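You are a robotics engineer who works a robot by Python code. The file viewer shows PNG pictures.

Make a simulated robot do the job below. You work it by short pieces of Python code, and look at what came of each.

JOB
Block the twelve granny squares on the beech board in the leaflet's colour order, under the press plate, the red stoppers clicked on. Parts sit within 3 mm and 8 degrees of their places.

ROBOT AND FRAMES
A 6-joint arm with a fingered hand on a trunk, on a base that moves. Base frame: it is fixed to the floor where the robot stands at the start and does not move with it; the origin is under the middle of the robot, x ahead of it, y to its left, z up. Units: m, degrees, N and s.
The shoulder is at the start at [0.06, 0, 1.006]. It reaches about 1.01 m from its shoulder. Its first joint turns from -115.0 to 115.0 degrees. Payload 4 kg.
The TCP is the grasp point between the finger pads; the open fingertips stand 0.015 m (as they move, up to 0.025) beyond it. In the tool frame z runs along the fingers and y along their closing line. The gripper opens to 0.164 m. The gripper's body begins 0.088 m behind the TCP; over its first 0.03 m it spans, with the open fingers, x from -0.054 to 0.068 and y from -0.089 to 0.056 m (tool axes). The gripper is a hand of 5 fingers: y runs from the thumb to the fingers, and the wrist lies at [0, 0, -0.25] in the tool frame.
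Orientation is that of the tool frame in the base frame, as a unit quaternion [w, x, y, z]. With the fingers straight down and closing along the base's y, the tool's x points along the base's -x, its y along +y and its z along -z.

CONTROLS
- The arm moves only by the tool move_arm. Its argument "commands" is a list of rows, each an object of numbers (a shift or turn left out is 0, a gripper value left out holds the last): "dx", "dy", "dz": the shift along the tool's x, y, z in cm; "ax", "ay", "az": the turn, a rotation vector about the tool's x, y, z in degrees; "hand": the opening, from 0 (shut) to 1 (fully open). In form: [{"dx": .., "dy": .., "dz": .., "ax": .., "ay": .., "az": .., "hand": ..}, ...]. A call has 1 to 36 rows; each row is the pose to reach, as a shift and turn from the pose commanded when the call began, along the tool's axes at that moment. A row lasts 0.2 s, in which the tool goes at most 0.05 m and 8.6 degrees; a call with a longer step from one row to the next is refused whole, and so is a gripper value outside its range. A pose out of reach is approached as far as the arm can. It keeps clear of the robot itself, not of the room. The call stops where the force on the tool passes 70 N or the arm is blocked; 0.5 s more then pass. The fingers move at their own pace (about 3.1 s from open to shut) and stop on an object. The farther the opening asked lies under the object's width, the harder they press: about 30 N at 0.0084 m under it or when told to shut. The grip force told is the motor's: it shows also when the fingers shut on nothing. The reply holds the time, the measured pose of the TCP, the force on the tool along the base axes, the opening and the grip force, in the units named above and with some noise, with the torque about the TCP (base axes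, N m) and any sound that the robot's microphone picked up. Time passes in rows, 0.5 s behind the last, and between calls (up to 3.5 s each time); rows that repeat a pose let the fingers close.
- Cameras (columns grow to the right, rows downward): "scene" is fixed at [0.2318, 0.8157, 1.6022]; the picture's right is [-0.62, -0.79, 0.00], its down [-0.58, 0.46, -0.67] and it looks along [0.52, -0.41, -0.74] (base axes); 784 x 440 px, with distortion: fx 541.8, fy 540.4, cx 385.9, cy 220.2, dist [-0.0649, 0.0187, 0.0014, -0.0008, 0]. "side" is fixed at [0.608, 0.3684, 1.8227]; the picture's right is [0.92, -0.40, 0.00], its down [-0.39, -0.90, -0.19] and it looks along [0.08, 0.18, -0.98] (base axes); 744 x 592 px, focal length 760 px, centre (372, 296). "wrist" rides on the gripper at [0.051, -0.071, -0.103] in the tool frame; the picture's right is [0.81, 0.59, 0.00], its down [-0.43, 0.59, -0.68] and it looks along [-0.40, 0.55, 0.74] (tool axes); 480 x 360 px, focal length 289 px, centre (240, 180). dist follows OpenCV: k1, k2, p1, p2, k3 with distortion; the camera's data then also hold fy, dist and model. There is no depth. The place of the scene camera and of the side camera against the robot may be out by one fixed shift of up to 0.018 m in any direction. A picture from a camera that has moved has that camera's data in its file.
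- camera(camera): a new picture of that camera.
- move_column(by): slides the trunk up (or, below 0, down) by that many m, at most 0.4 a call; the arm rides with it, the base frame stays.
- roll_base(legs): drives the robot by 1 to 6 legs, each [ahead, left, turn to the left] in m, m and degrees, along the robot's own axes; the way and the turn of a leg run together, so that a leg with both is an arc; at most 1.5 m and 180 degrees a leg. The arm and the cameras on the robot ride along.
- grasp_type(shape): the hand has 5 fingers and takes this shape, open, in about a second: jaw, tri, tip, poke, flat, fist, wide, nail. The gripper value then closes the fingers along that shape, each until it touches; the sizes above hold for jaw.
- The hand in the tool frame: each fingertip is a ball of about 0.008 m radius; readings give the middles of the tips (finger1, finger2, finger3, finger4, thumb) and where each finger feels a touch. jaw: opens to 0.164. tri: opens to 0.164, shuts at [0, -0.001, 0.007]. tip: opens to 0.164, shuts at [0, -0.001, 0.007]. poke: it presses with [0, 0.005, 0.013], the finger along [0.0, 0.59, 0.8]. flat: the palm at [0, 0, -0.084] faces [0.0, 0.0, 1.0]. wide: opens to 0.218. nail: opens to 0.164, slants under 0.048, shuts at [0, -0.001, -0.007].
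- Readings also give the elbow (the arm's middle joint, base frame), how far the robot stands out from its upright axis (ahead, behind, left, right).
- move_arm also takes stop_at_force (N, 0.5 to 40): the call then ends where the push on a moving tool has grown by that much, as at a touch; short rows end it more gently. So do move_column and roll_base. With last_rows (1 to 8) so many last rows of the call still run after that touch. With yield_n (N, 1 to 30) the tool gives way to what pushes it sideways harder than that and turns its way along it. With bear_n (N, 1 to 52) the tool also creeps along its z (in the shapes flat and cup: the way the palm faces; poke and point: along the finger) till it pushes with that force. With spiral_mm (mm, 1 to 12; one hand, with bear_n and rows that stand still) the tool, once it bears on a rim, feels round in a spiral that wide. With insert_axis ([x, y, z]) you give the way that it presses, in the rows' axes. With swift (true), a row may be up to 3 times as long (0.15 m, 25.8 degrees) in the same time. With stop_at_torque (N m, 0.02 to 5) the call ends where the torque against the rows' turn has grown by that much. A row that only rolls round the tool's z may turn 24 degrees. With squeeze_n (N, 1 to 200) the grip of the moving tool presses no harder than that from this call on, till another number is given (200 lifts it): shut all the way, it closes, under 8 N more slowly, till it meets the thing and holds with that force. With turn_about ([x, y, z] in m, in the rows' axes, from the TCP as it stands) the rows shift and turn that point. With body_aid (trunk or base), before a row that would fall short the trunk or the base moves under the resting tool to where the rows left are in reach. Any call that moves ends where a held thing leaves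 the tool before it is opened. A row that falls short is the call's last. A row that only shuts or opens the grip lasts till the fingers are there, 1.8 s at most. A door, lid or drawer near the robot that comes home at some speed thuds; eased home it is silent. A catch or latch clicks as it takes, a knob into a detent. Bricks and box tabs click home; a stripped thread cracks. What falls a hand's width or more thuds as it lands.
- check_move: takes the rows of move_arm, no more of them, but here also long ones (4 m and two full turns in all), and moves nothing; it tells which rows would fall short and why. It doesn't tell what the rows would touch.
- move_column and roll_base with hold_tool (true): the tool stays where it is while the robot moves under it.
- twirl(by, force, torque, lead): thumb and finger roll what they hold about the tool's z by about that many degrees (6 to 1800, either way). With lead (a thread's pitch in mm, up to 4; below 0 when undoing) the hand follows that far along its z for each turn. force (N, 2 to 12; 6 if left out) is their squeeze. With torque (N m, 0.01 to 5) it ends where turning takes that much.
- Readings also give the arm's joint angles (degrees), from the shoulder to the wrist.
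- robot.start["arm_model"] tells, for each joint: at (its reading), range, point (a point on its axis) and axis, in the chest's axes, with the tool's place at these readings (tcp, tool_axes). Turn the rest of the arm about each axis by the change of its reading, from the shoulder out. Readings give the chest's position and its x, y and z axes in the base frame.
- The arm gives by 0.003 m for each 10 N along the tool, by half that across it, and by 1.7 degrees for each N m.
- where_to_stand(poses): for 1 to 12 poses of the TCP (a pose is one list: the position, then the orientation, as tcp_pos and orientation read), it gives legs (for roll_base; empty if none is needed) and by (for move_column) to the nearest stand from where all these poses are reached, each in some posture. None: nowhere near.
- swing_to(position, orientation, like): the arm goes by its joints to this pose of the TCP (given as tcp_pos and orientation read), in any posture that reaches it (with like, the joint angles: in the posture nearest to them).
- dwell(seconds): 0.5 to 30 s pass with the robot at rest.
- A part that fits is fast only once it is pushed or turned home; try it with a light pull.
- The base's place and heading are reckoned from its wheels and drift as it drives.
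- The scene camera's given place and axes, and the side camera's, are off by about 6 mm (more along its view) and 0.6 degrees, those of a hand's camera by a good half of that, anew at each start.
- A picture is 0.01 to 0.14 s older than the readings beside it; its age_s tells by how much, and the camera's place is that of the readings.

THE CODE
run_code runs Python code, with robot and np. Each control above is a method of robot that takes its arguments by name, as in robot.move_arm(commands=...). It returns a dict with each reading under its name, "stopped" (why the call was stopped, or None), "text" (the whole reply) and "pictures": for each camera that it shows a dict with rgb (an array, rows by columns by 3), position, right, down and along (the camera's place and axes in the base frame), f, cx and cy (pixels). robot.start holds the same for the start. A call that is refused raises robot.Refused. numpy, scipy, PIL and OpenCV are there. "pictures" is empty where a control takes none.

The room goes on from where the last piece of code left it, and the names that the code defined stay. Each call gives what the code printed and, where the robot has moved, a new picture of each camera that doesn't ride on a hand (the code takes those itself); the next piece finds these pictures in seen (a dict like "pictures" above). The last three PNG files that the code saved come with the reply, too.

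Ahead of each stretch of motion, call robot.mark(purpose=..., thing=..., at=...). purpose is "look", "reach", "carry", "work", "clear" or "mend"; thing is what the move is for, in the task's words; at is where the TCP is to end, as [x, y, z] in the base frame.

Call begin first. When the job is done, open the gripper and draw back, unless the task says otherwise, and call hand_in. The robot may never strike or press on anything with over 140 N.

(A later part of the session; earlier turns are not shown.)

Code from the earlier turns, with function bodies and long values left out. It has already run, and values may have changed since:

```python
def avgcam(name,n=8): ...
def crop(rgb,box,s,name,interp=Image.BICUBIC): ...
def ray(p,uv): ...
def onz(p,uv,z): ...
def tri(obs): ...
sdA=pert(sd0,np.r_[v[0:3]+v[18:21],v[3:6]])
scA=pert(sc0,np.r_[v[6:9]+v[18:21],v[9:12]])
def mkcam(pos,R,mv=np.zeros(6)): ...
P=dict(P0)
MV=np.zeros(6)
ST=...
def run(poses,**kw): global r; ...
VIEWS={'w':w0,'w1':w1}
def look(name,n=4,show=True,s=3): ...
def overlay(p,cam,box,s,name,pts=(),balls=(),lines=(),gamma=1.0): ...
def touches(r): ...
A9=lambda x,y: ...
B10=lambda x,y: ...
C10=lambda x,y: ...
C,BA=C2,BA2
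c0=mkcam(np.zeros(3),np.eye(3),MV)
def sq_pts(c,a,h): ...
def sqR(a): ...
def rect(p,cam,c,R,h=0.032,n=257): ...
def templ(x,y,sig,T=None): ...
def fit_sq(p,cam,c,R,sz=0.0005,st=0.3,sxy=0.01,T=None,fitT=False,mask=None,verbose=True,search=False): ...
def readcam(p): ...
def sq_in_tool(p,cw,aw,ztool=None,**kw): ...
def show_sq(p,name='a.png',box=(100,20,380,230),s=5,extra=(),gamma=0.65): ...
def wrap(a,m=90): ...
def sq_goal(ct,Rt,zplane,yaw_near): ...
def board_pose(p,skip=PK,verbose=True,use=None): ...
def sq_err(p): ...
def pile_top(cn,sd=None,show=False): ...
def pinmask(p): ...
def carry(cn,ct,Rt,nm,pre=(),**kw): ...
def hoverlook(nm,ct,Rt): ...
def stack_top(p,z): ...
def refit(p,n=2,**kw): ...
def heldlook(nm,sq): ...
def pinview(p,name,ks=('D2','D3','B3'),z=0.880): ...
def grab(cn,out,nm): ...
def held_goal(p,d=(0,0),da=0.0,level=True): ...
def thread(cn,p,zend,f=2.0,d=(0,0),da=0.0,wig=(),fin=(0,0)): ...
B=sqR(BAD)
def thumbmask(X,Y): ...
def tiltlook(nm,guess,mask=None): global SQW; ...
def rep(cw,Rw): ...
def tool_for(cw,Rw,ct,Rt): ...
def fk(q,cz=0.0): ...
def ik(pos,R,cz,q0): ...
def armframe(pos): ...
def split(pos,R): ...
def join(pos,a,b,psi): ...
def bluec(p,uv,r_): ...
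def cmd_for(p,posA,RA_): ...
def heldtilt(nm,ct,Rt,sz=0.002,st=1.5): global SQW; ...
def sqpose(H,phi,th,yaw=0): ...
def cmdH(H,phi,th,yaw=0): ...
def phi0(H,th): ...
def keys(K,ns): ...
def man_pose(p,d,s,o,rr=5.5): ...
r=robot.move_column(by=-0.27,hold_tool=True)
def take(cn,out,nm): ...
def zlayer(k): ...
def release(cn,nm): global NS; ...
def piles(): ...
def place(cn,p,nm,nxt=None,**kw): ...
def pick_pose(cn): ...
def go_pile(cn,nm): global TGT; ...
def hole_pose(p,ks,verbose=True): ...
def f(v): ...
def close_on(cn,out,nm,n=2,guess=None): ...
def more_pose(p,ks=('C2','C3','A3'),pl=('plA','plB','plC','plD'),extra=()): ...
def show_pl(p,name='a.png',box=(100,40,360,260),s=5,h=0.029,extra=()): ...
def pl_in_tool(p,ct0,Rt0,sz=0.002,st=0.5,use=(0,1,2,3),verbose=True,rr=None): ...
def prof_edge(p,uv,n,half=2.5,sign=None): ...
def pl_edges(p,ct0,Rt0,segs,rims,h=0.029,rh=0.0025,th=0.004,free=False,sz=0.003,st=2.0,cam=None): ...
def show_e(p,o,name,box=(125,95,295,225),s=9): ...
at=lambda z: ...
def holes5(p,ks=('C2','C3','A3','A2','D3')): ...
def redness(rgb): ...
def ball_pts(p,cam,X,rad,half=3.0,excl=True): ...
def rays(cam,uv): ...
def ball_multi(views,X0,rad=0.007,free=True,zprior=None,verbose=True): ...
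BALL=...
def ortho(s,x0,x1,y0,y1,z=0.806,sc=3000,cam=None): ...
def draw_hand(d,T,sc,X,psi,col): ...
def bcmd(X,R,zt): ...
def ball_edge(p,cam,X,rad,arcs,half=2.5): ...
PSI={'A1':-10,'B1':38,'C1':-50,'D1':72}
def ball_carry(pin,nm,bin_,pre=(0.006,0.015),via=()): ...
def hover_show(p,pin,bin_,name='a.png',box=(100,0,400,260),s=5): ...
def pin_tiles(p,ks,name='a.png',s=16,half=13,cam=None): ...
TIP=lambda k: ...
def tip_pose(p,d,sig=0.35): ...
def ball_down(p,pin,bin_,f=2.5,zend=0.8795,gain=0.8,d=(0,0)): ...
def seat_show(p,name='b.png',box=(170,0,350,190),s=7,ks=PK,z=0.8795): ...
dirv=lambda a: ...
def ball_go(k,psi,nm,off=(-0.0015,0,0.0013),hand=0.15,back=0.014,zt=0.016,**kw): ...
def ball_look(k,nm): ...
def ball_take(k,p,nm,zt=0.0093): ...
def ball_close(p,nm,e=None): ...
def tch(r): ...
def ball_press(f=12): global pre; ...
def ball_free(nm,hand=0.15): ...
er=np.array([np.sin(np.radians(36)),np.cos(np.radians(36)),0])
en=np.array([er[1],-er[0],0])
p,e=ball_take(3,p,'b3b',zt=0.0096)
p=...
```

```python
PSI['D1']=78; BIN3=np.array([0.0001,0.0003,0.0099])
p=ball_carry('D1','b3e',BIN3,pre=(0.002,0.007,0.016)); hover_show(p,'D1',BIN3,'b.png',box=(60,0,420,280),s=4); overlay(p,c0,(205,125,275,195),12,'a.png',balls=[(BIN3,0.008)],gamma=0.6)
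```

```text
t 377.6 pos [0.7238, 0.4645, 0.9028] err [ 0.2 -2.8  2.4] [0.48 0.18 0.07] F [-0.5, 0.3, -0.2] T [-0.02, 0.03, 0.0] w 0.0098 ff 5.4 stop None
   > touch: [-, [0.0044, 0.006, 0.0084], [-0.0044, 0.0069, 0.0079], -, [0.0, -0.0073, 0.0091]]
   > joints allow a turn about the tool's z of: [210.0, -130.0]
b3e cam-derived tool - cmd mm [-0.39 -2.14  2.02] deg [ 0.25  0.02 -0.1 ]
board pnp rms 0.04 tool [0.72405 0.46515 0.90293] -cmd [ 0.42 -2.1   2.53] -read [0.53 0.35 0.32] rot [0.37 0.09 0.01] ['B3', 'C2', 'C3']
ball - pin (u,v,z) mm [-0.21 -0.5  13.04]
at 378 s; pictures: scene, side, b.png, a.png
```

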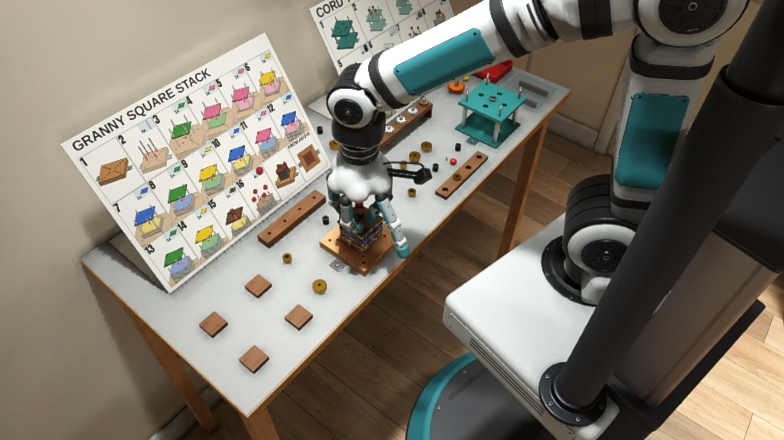

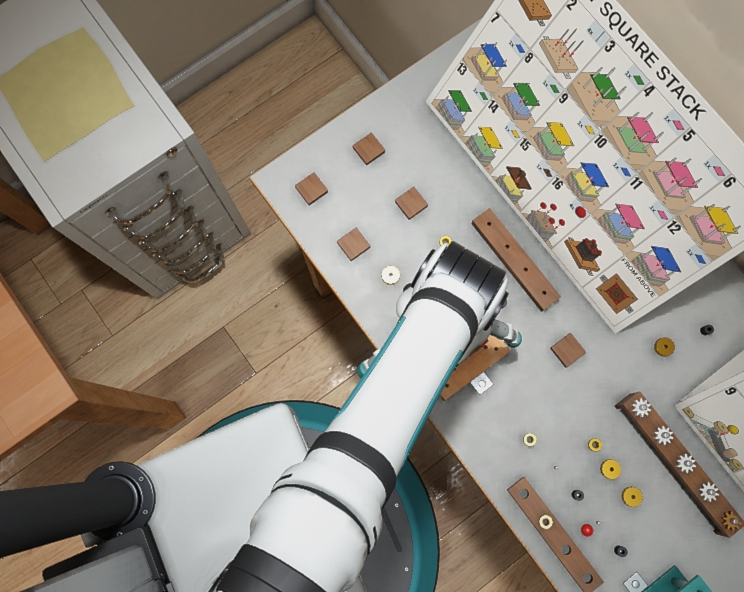

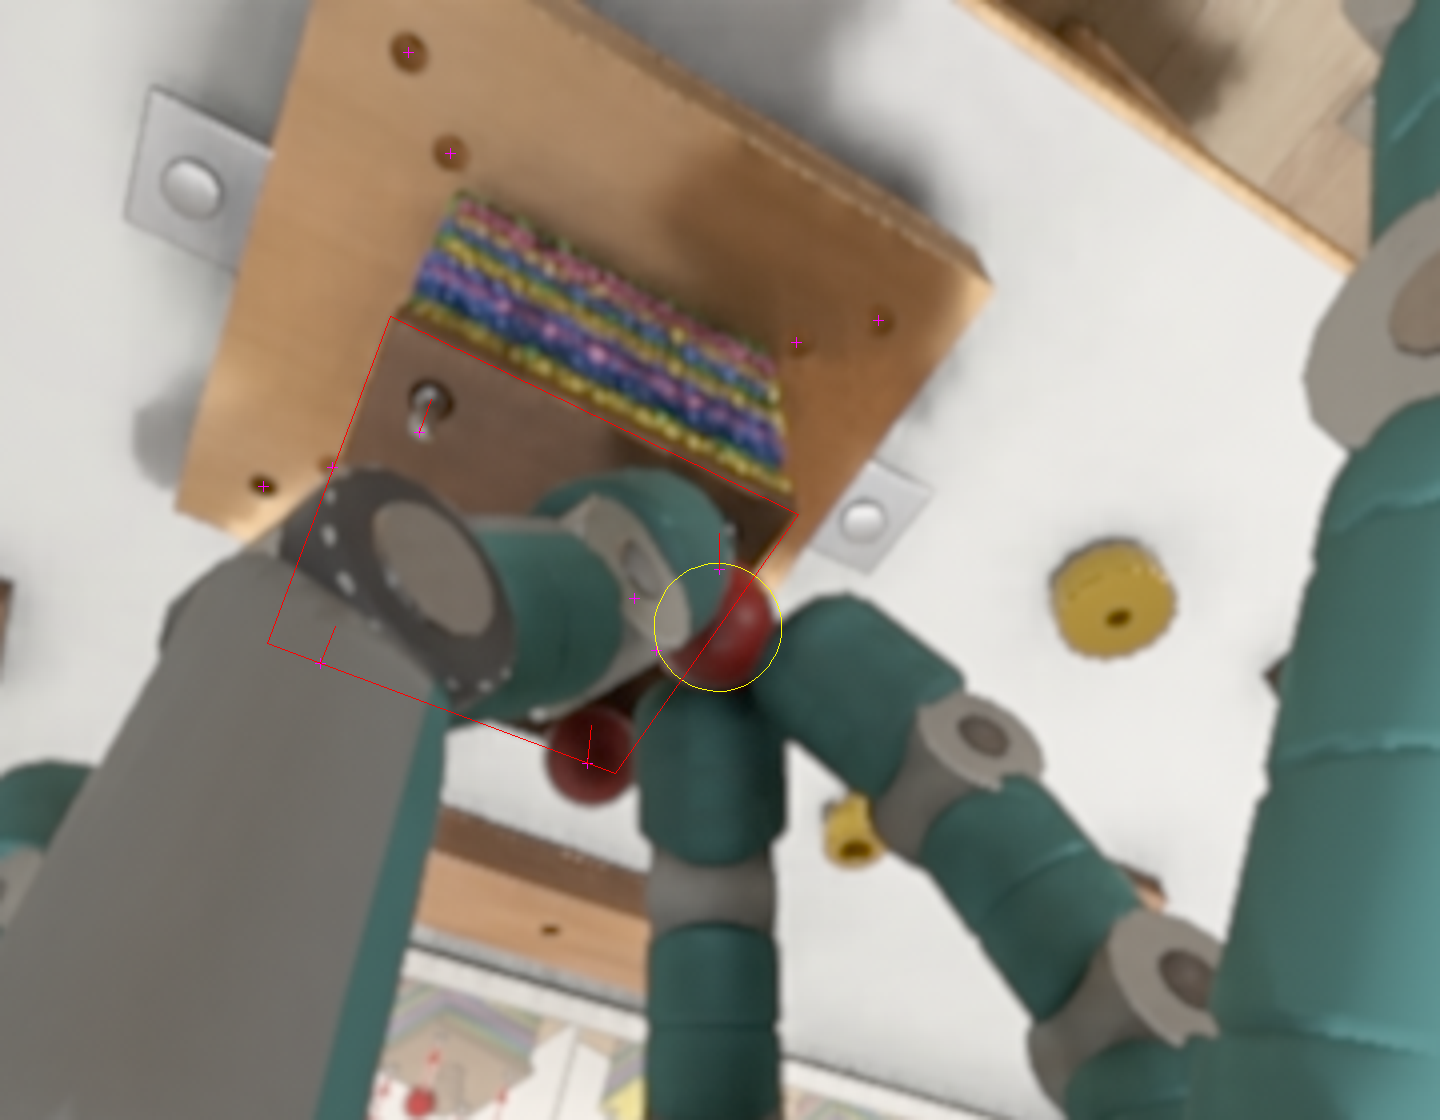

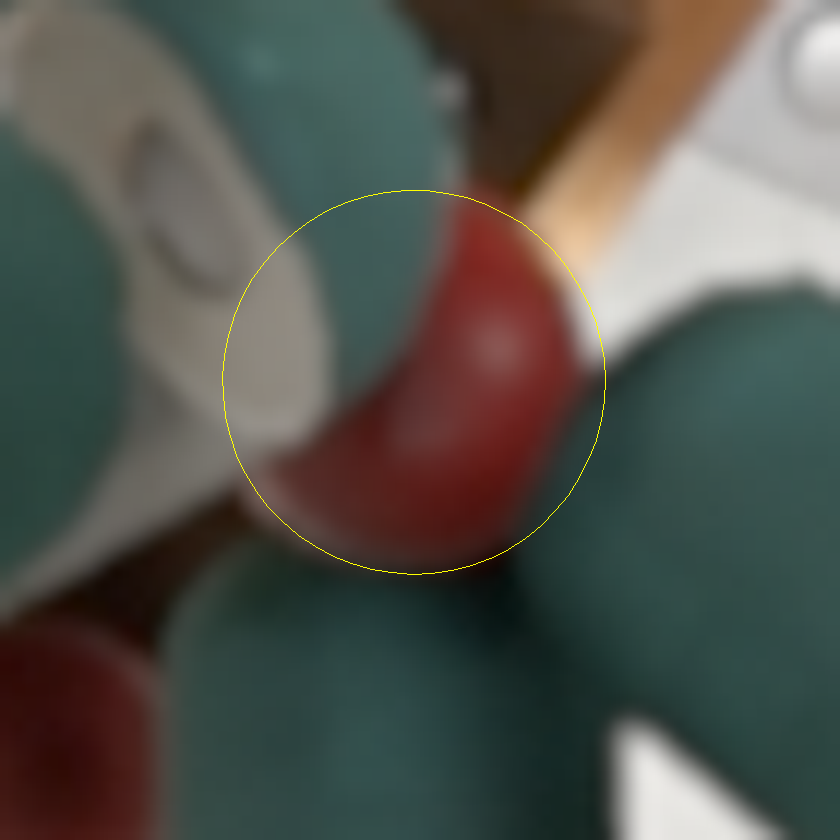

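```python
BIN3=np.array([-0.0001,0.00015,0.0099])
ball_down(p,'D1',BIN3,gain=0.9)
p=look('b3f',n=8,show=False); readcam(p); board_pose(p); hover_show(p,'D1',BIN3,'b.png',box=(60,0,420,280),s=4); print(r['fingertips'])
overlay(p,c0,(205,125,275,195),12,'a.png',balls=[(BIN3,0.008)],gamma=0.6)
T_=tch(r)
if not r['stopped'] and len(T_)==3 and T_[:,2].mean()>0.007: print('snap',ball_press())
```

```text
t 380.6 pos [0.7253, 0.4659, 0.8894] err [ 1.7 -2.   2.5] [0.35 0.08 0.07] F [0.4, 0.3, 1.3] T [-0.03, 0.0, 0.01] w 0.01 ff 5.6 stop None
   > touch: [-, [0.0042, 0.0064, 0.0085], [-0.0021, 0.007, 0.0081], -, [0.0002, -0.0072, 0.008]]
   > joints allow a turn about the tool's z of: [210.0, -130.0]
ball centre z by reading 0.8795
b3f cam-derived tool - cmd mm [ 2.64 -1.98  1.46] deg [ 0.3  -0.02 -0.1 ]
board pnp rms 0.07 tool [0.72458 0.46585 0.88916] -cmd [ 1.02 -2.06  2.29] -read [-1.17 -0.06  0.3 ] rot [ 0.33  0.03 -0.02] ['B3', 'C2', 'C3']
ball - pin (u,v,z) mm [ 0.59 -0.17 -0.74]
[[0.0923, -0.0301, 0.0044], [0.0075, 0.0106, 0.0059], [-0.0082, 0.0113, 0.0063], [-0.0886, -0.0277, 0.005], [-0.0007, -0.0125, 0.0065]]
t 382.1 pos [0.7264, 0.4667, 0.887] err [ 2.8 -1.2  0.1] [ 0.46 -0.05  0.07] F [0.3, -0.5, 12.5] T [-0.02, 0.01, 0.0] w 0.0106 ff 22.0 stop None
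   > mean force: [-0.11, 0.16, 9.76]
   > touch: [-, [0.0055, 0.006, 0.0062], [-0.004, 0.0065, 0.0069], -, [-0.0008, -0.0057, 0.007]]
   > joints allow a turn about the tool's z of: [210.0, -130.0]
   > heard: snap
snap True
at 382 s; pictures: scene, side, b.png, a.png
```

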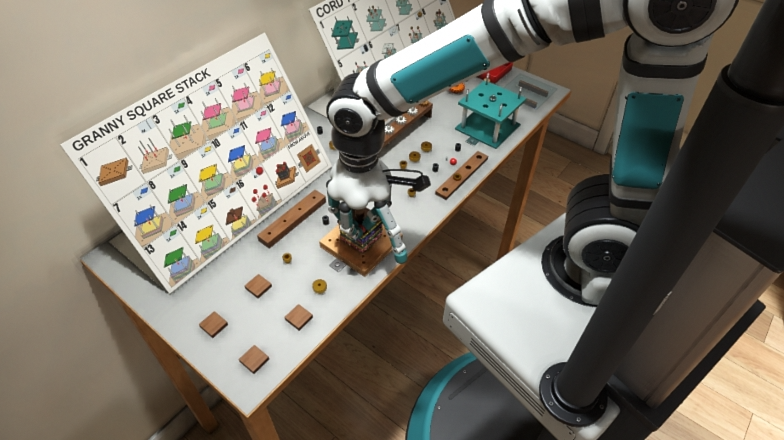

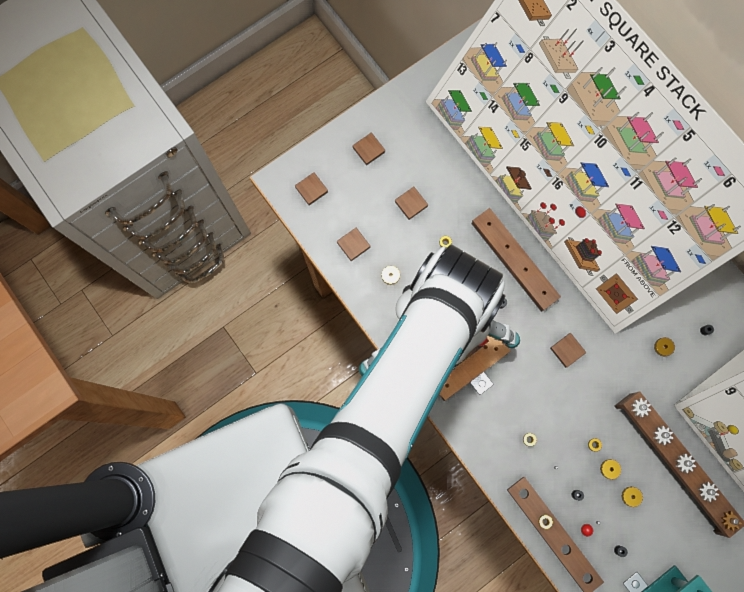

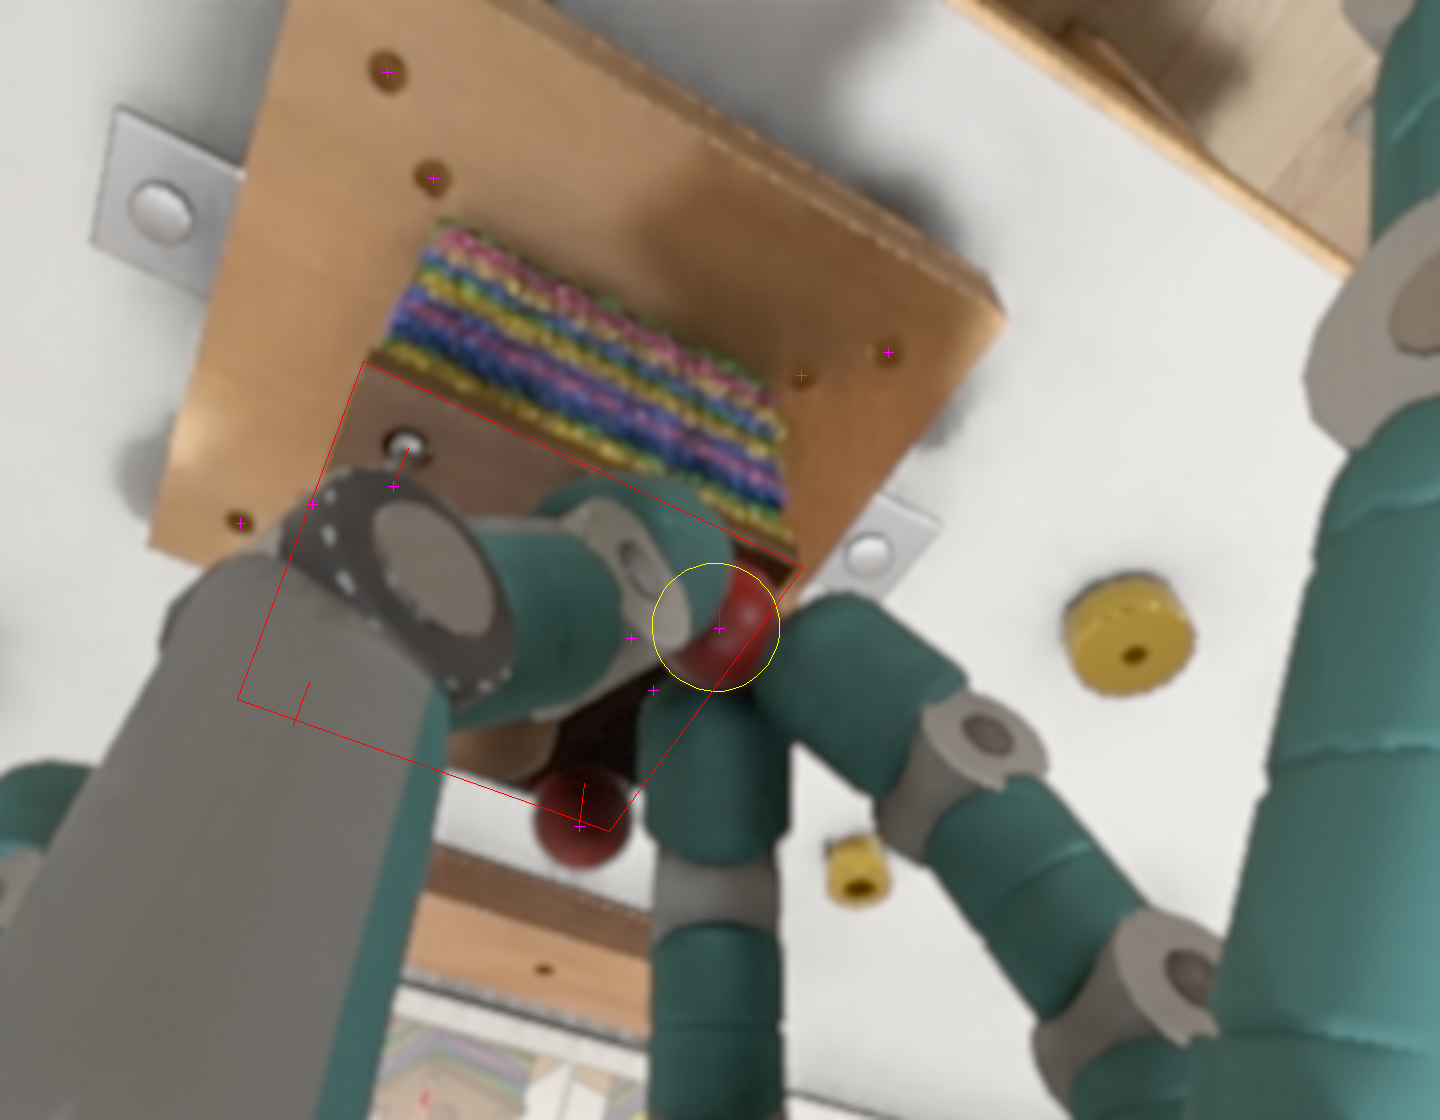

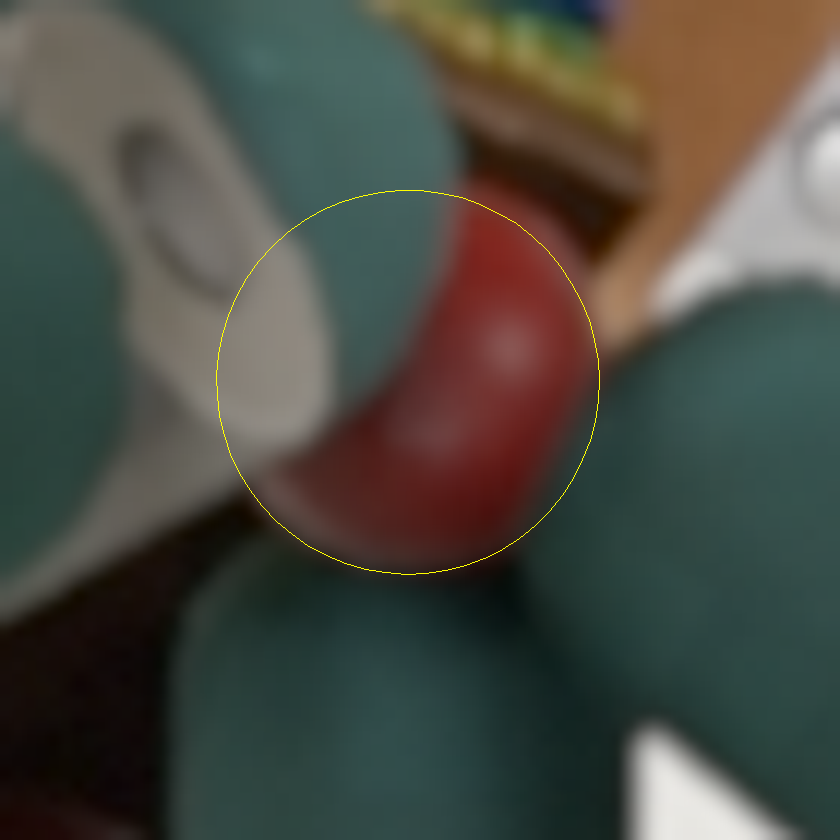

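```python
p=ball_free('b3j',0.135); seat_show(p,ks=('A1','D1'),box=(60,0,420,280),s=4,z=0.879)
s=avgcam('side',10); sc_=avgcam('scene',12); SIDE1,SCENE1=s,sc_
crop(s['rgb'],(500,420,660,592),7,'a.png'); crop(sc_['rgb'],(385,125,505,210),10,'c.png')
```

```text
t 384.0 pos [0.7248, 0.4647, 0.8891] err [ 1.2 -3.2  3.3] [ 0.34 -0.04  0.07] F [0.6, 0.9, -0.8] T [-0.01, -0.04, -0.02] w 0.0213 ff 0.0 stop None
   > joints allow a turn about the tool's z of: [210.0, -130.0]
b3j cam-derived tool - cmd mm [ 2.63 -2.19  2.61] deg [ 0.29 -0.02 -0.09]
board pnp rms 0.06 tool [0.72473 0.46564 0.88868] -cmd [ 1.17 -2.27  2.88] -read [-0.77  0.43 -0.08] rot [ 0.33 -0.02 -0.02] ['C2', 'C3']
at 384 s; pictures: scene, side, b.png, a.png, c.png
```

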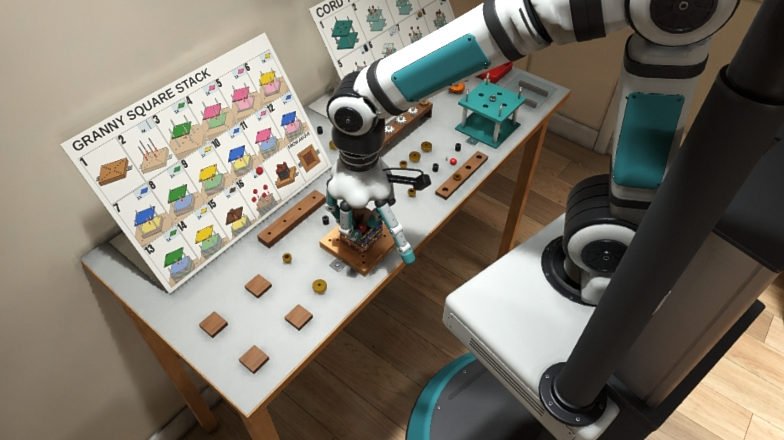

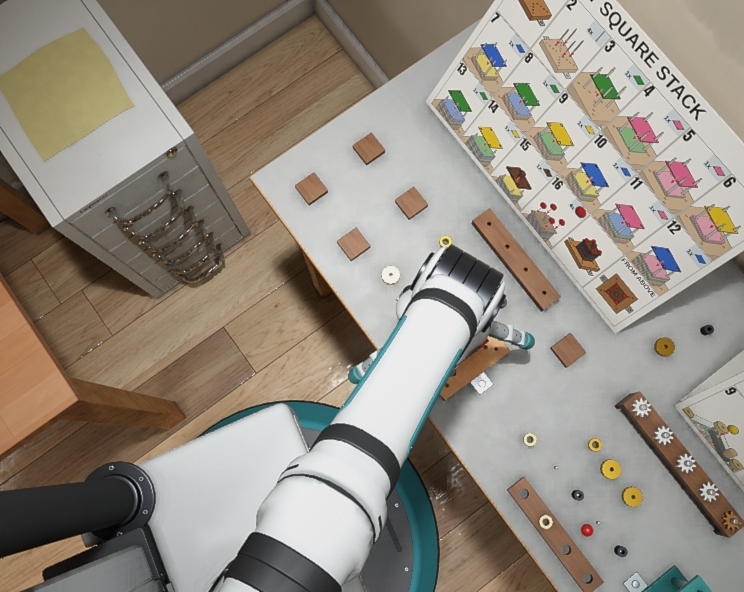

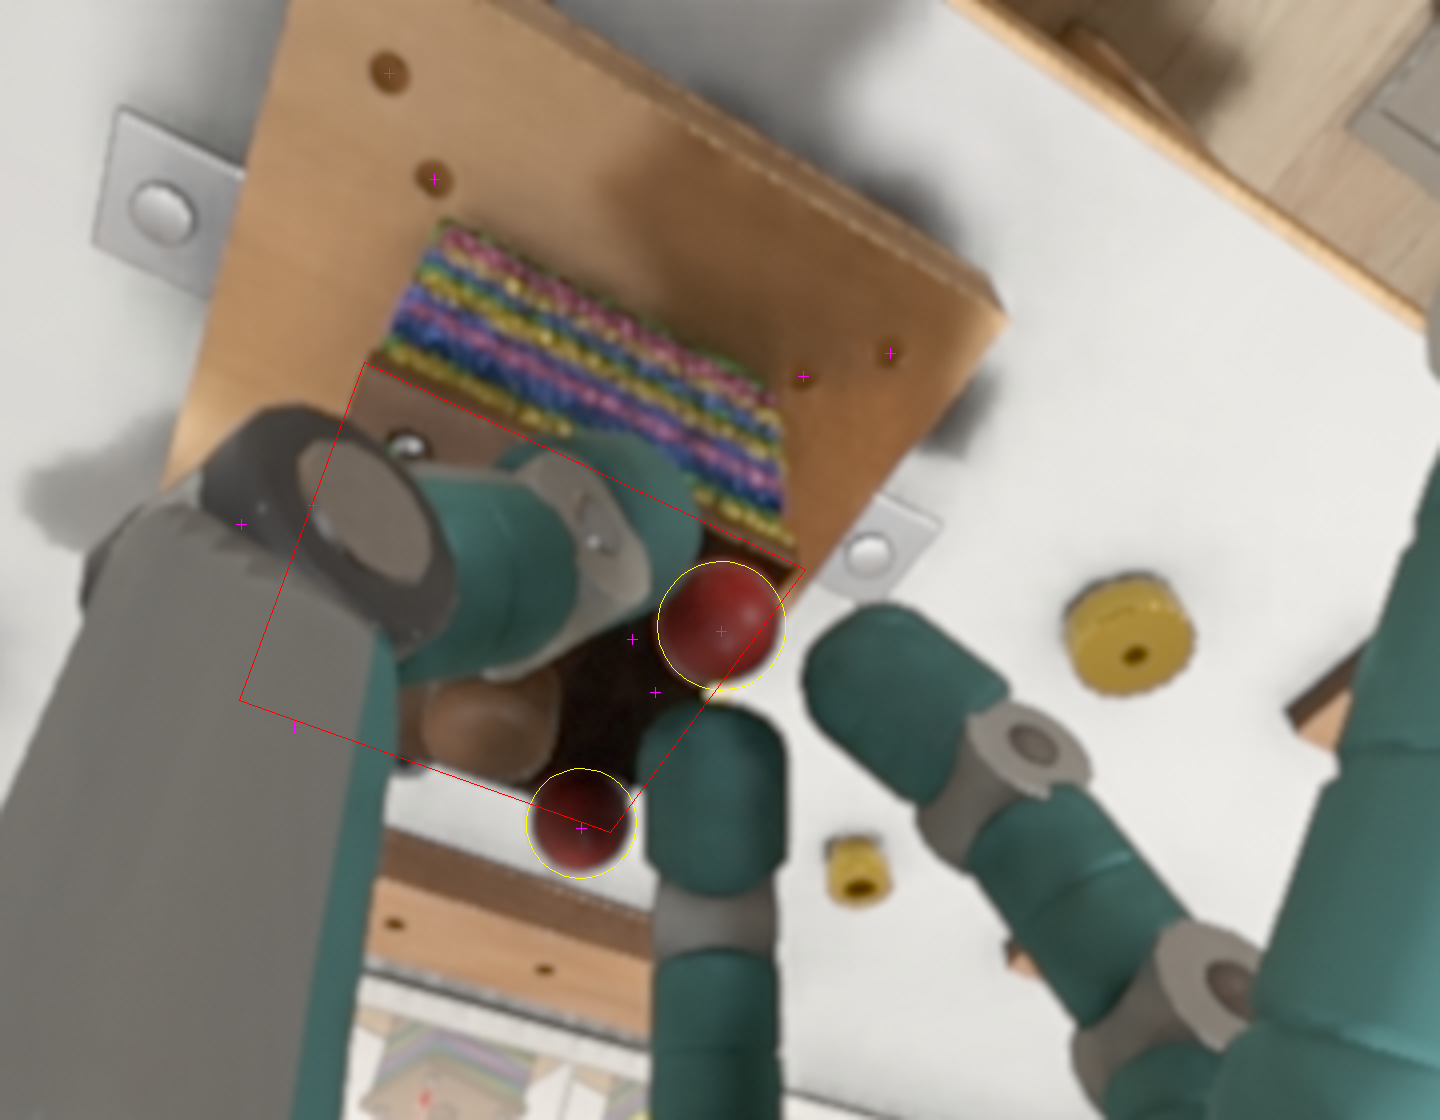

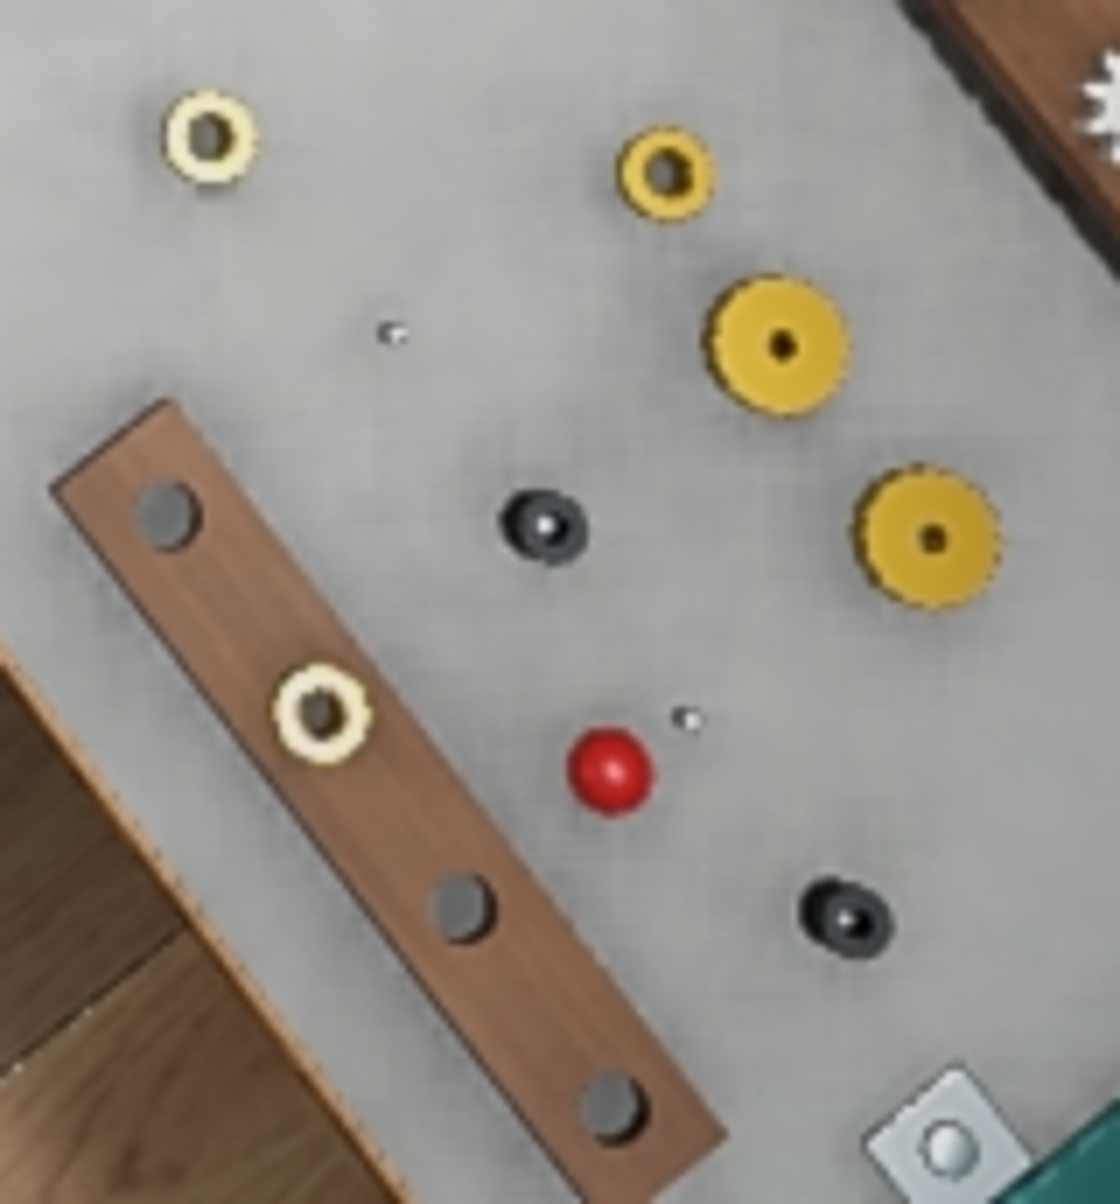

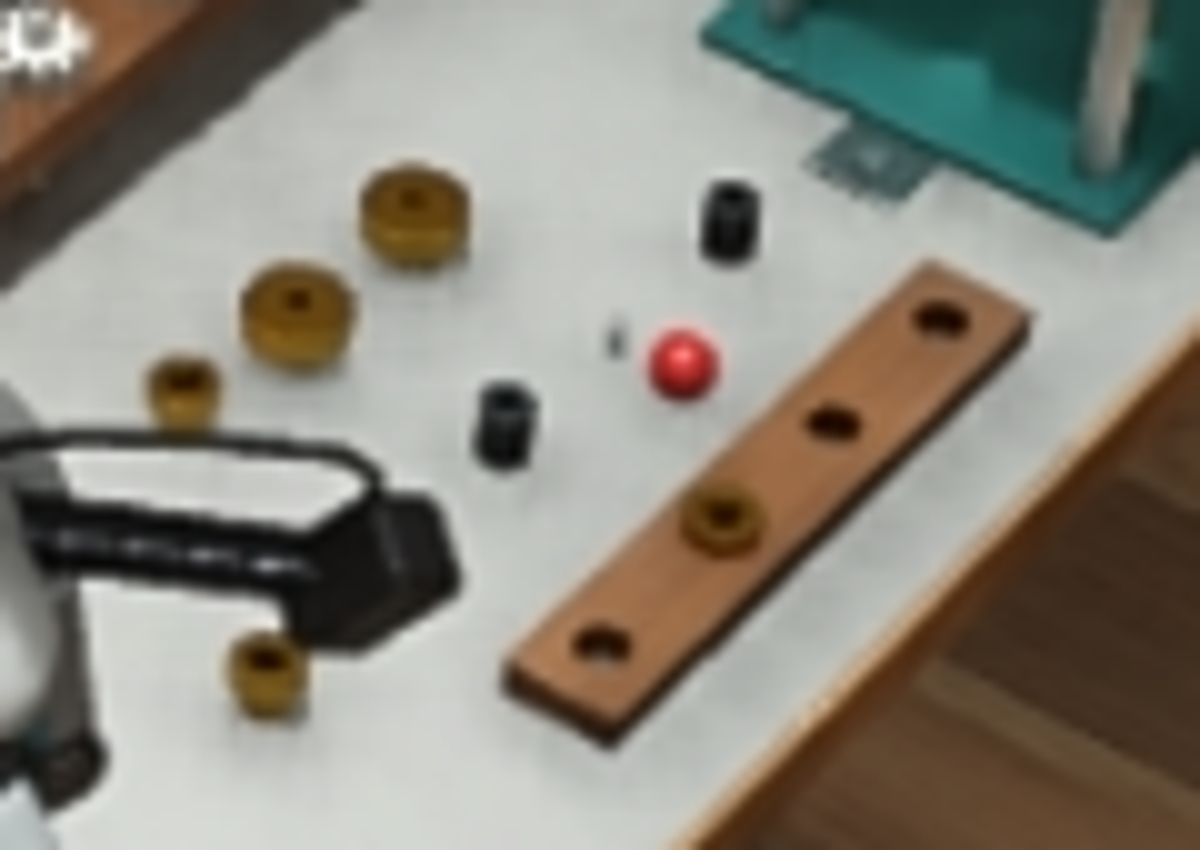

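```python
sd=lambda x,y:np.array([x/7+500,y/7+420]); sn=lambda x,y:np.array([x/10+385,y/10+125])
M={'peg':((691,719),(617,322)),'sp1':((548,527),(507,397)),'sp2':((852,922),(731,196)),'st1':((170,400),(503,668)),'st2':((727,1135),(932,262)),'st3':((50,490),(608,725)),
   'bs':((322,713),(725,513)),'g1':((782,345),(298,300)),'g2':((932,538),(413,200)),'b1':((667,174),(183,380)),'b2':((210,137),(266,660)),'ball':((611,772),(684,365)),'h3':((463,907),(833,422))}
OB4={}
for k,(a,b) in M.items():
    try: X,res=tri([(sdA,sd(*a)),(scA,sn(*b))])
    except Exception as ex: X,res=tri([sdA,scA],[sd(*a),sn(*b)])
    OB4[k]=X; d=X-BALL[4]; print(k,np.round(X,4),np.round(res,4),'r',round(np.hypot(*d[:2])*1e3,1),'dir',round(np.degrees(np.arctan2(d[1],d[0]))))
for nm,uv in (('teal1',(702,38)),('teal2',(1112,235))):
    X=onz(scA,sn(*uv),0.806); OB4[nm]=X; d=X-BALL[4]; print(nm,np.round(X,4),'r',round(np.hypot(*d[:2])*1e3,1),'dir',round(np.degrees(np.arctan2(d[1],d[0]))))
print(r['fingertips'])
```

```text
peg [0.8241 0.1645 0.8103] [[ 0.  -0.1]
 [ 0.1  0. ]] r 17.1 dir 14
sp1 [0.8135 0.207  0.8198] [[ 0.1 -0.1]
 [ 0.1  0. ]] r 46.9 dir 83
sp2 [0.833  0.1231 0.8185] [[ 0.1 -0.2]
 [ 0.1  0. ]] r 45.2 dir -56
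st1 [0.7617 0.2536 0.8087] [[ 0. -0.]
 [ 0.  0.]] r 103.8 dir 116
st2 [0.7967 0.0969 0.8107] [[-0.2  0.4]
 [-0.3 -0. ]] r 64.5 dir -100
st3 [0.7347 0.2486 0.8107] [[ 0.3 -0.6]
 [ 0.4  0.1]] r 114.3 dir 130
bs [0.7613 0.1935 0.8175] [[-0.1  0.2]
 [-0.1 -0. ]] r 56.7 dir 144
g1 [0.8686 0.2179 0.8145] [[-0.   0.1]
 [-0.  -0. ]] r 83.8 dir 43
g2 [0.8781 0.1763 0.8146] [[ 0.  -0.1]
 [ 0.1  0. ]] r 72.4 dir 13
b1 [0.8631 0.2544 0.8153] [[ 0.  -0.1]
 [ 0.1  0. ]] r 109.1 dir 59
b2 [0.7884 0.2944 0.8149] [[ 0.  -0.1]
 [ 0.1  0. ]] r 135.2 dir 98
ball [0.8065 0.1615 0.8087] [[-0.1  0.2]
 [-0.1 -0. ]] r 1.4 dir 135
h3 [0.7707 0.1521 0.813 ] [[-0.  0.]
 [-0. -0.]] r 37.8 dir -167
teal1 [0.888  0.0786 0.806 ] r 114.8 dir -45
teal2 [0.7817 0.0538 0.806 ] r 109.8 dir -104
[[0.1084, -0.0352, -0.0067], [0.01, 0.0147, 0.0058], [-0.0114, 0.015, 0.0063], [-0.1069, -0.0352, -0.005], [-0.0002, -0.0181, 0.0065]]
at 384 s; pictures: none, as the robot has not moved
```

```python
BALL[4]=np.array([0.8067,0.1615,0.808])
CYL={'peg':(OB4['peg'],0.0017),'sp1':(OB4['sp1'],0.0065),'sp2':(OB4['sp2'],0.0065),'bs':(OB4['bs'],0.009),'g1':(OB4['g1'],0.013),'g2':(OB4['g2'],0.013),'b1':(OB4['b1'],0.009),'b2':(OB4['b2'],0.009),'peg1':(np.array([0.8052,0.2482,0.8103]),0.0017)}
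uv_=lambda X:B.T@(X-C)+[0,0,C[2]]
s1,s2,s3=[uv_(OB4[k]) for k in ('st1','st2','st3')]; print(s1,s2,s3,uv_(BALL[4]),uv_(OB4['teal1']),uv_(OB4['teal2']))
t1,t2=uv_(OB4['teal1']),uv_(OB4['teal2'])
BOX={'strip':([s3[0],s2[1],0.79],[(s1[0]+s2[0])/2,s1[1],0.8098]),'teal':([t2[0],-0.6,0.79],[t1[0],max(t1[1],t2[1]),0.89]),'rack':([0.125,-0.36,0.79],[0.16,-0.145,0.85])}
def clear(pts):
    best=(1,None)
    for nm,X,rad in pts:
        for k,(c,rr) in CYL.items():
            d=np.hypot(max(np.hypot(*(X-c)[:2])-rr,0),max(X[2]-c[2],0))-rad
            if d<best[0]: best=(d,nm+'-'+k)
        q=uv_(X)
        for k,(lo,hi) in BOX.items():
            d=np.linalg.norm(np.maximum(np.maximum(np.array(lo)-q,q-np.array(hi)),0))-rad
            if d<best[0]: best=(d,nm+'-'+k)
    return best
def hand_pts(X,psi,rt=0.0185,zt=0.8158):
    act=[];idle=[]
    for nm,a,ch in (('f2',36,[(rt,0.0065,0.008),(rt+0.0165,-0.009,0.0095),(rt+0.031,-0.038,0.0095)]),('f3',-36,[(rt,0.0065,0.008),(rt+0.0165,-0.009,0.0095),(rt+0.031,-0.038,0.0095)]),('th',180,[(rt,0.0065,0.0085),(rt+0.013,-0.010,0.0115),(rt+0.035,-0.034,0.0115)])):
        ch=np.array(ch)
        for t in np.linspace(0,2,17):
            i=min(int(t),1); q=ch[i]+(t-i)*(ch[i+1]-ch[i]); act.append((nm,np.r_[X[:2],zt-q[1]]+q[0]*dirv(psi+a),q[2]))
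    for nm,a in (('f1',108),('f4',-108)):
        for rr,z in ((0.119,-0.010),(0.112,-0.005),(0.106,-0.001),(0.1,0.003),(0.093,0.0055)): idle.append((nm,np.r_[X[:2],zt-z]+rr*dirv(psi+a),0.009))
    return act,idle
for psi in range(-180,180,6):
    a,i=hand_pts(BALL[4],psi); ca,ci=clear(a),clear(i)
    if ca[0]>-0.001: print(psi,round(ca[0]*1e3,1),ca[1],round(ci[0]*1e3,1),ci[1],'**' if min(ca[0],ci[0])>0.002 else '')
```

```text
[-0.03159367 -0.19449129  0.80873115] [-0.03235422 -0.35502184  0.81066269] [-0.05906534 -0.1933279   0.81074609] [-0.00823472 -0.29431317  0.808     ] [ 0.05256574 -0.39317721  0.806     ] [-0.05658822 -0.39372274  0.806     ]
-84 -0.7 f2-sp2 4.7 f1-g2 
-78 1.0 f2-sp2 -0.8 f1-g1 
-72 3.5 f2-sp2 -8.5 f1-g1 
-66 2.7 f2-peg -9.0 f1-g1 
-60 0.9 f2-peg -9.0 f1-g1 
-54 -1.0 f2-peg -7.5 f1-b1 
78 0.4 f3-peg 22.1 f4-teal 
84 2.2 f3-peg 29.4 f4-rack **
90 3.9 f3-peg 22.1 f4-rack **
96 3.6 f3-sp1 16.3 f4-rack **
102 0.8 f3-sp1 10.3 f4-g2
at 384 s; pictures: none, as the robot has not moved
```

```python
p=ball_go(4,92,'b4a',off=(0.0008,-0.002,0.002),hand=0.135,back=0.0,zt=0.022)
pos,R=p['read']; cam=mkcam(pos,R,MV)
t=np.linspace(0,6.3,30)
L=[c+rr*np.c_[np.cos(t),np.sin(t),0*t] for c,rr in CYL.values()]+[[OB4['st1'],OB4['st2']]]
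overlay(p,cam,(0,0,480,360),3,'a.png',lines=L,gamma=0.7)
```

```text
t 388.1 pos [0.8072, 0.1635, 0.8295] err [1.5 0.  3. ] [ 0.23 -0.11  0.06] F [-0.2, 0.7, 0.5] T [-0.01, -0.01, 0.0] w 0.0222 ff 0.1 stop None
   > joints allow a turn about the tool's z of: [270.0, -60.0]
b4a cam-derived tool - cmd mm [ 2.58 -1.57  2.83] deg [ 0.21 -0.21  0.08]
ball [808.  162.4 806.5] rad 7.94 n [35] rms 0.18
in tool [-0.18 -0.41 22.92]
at 388 s; pictures: scene, side, b.png, a.png
```

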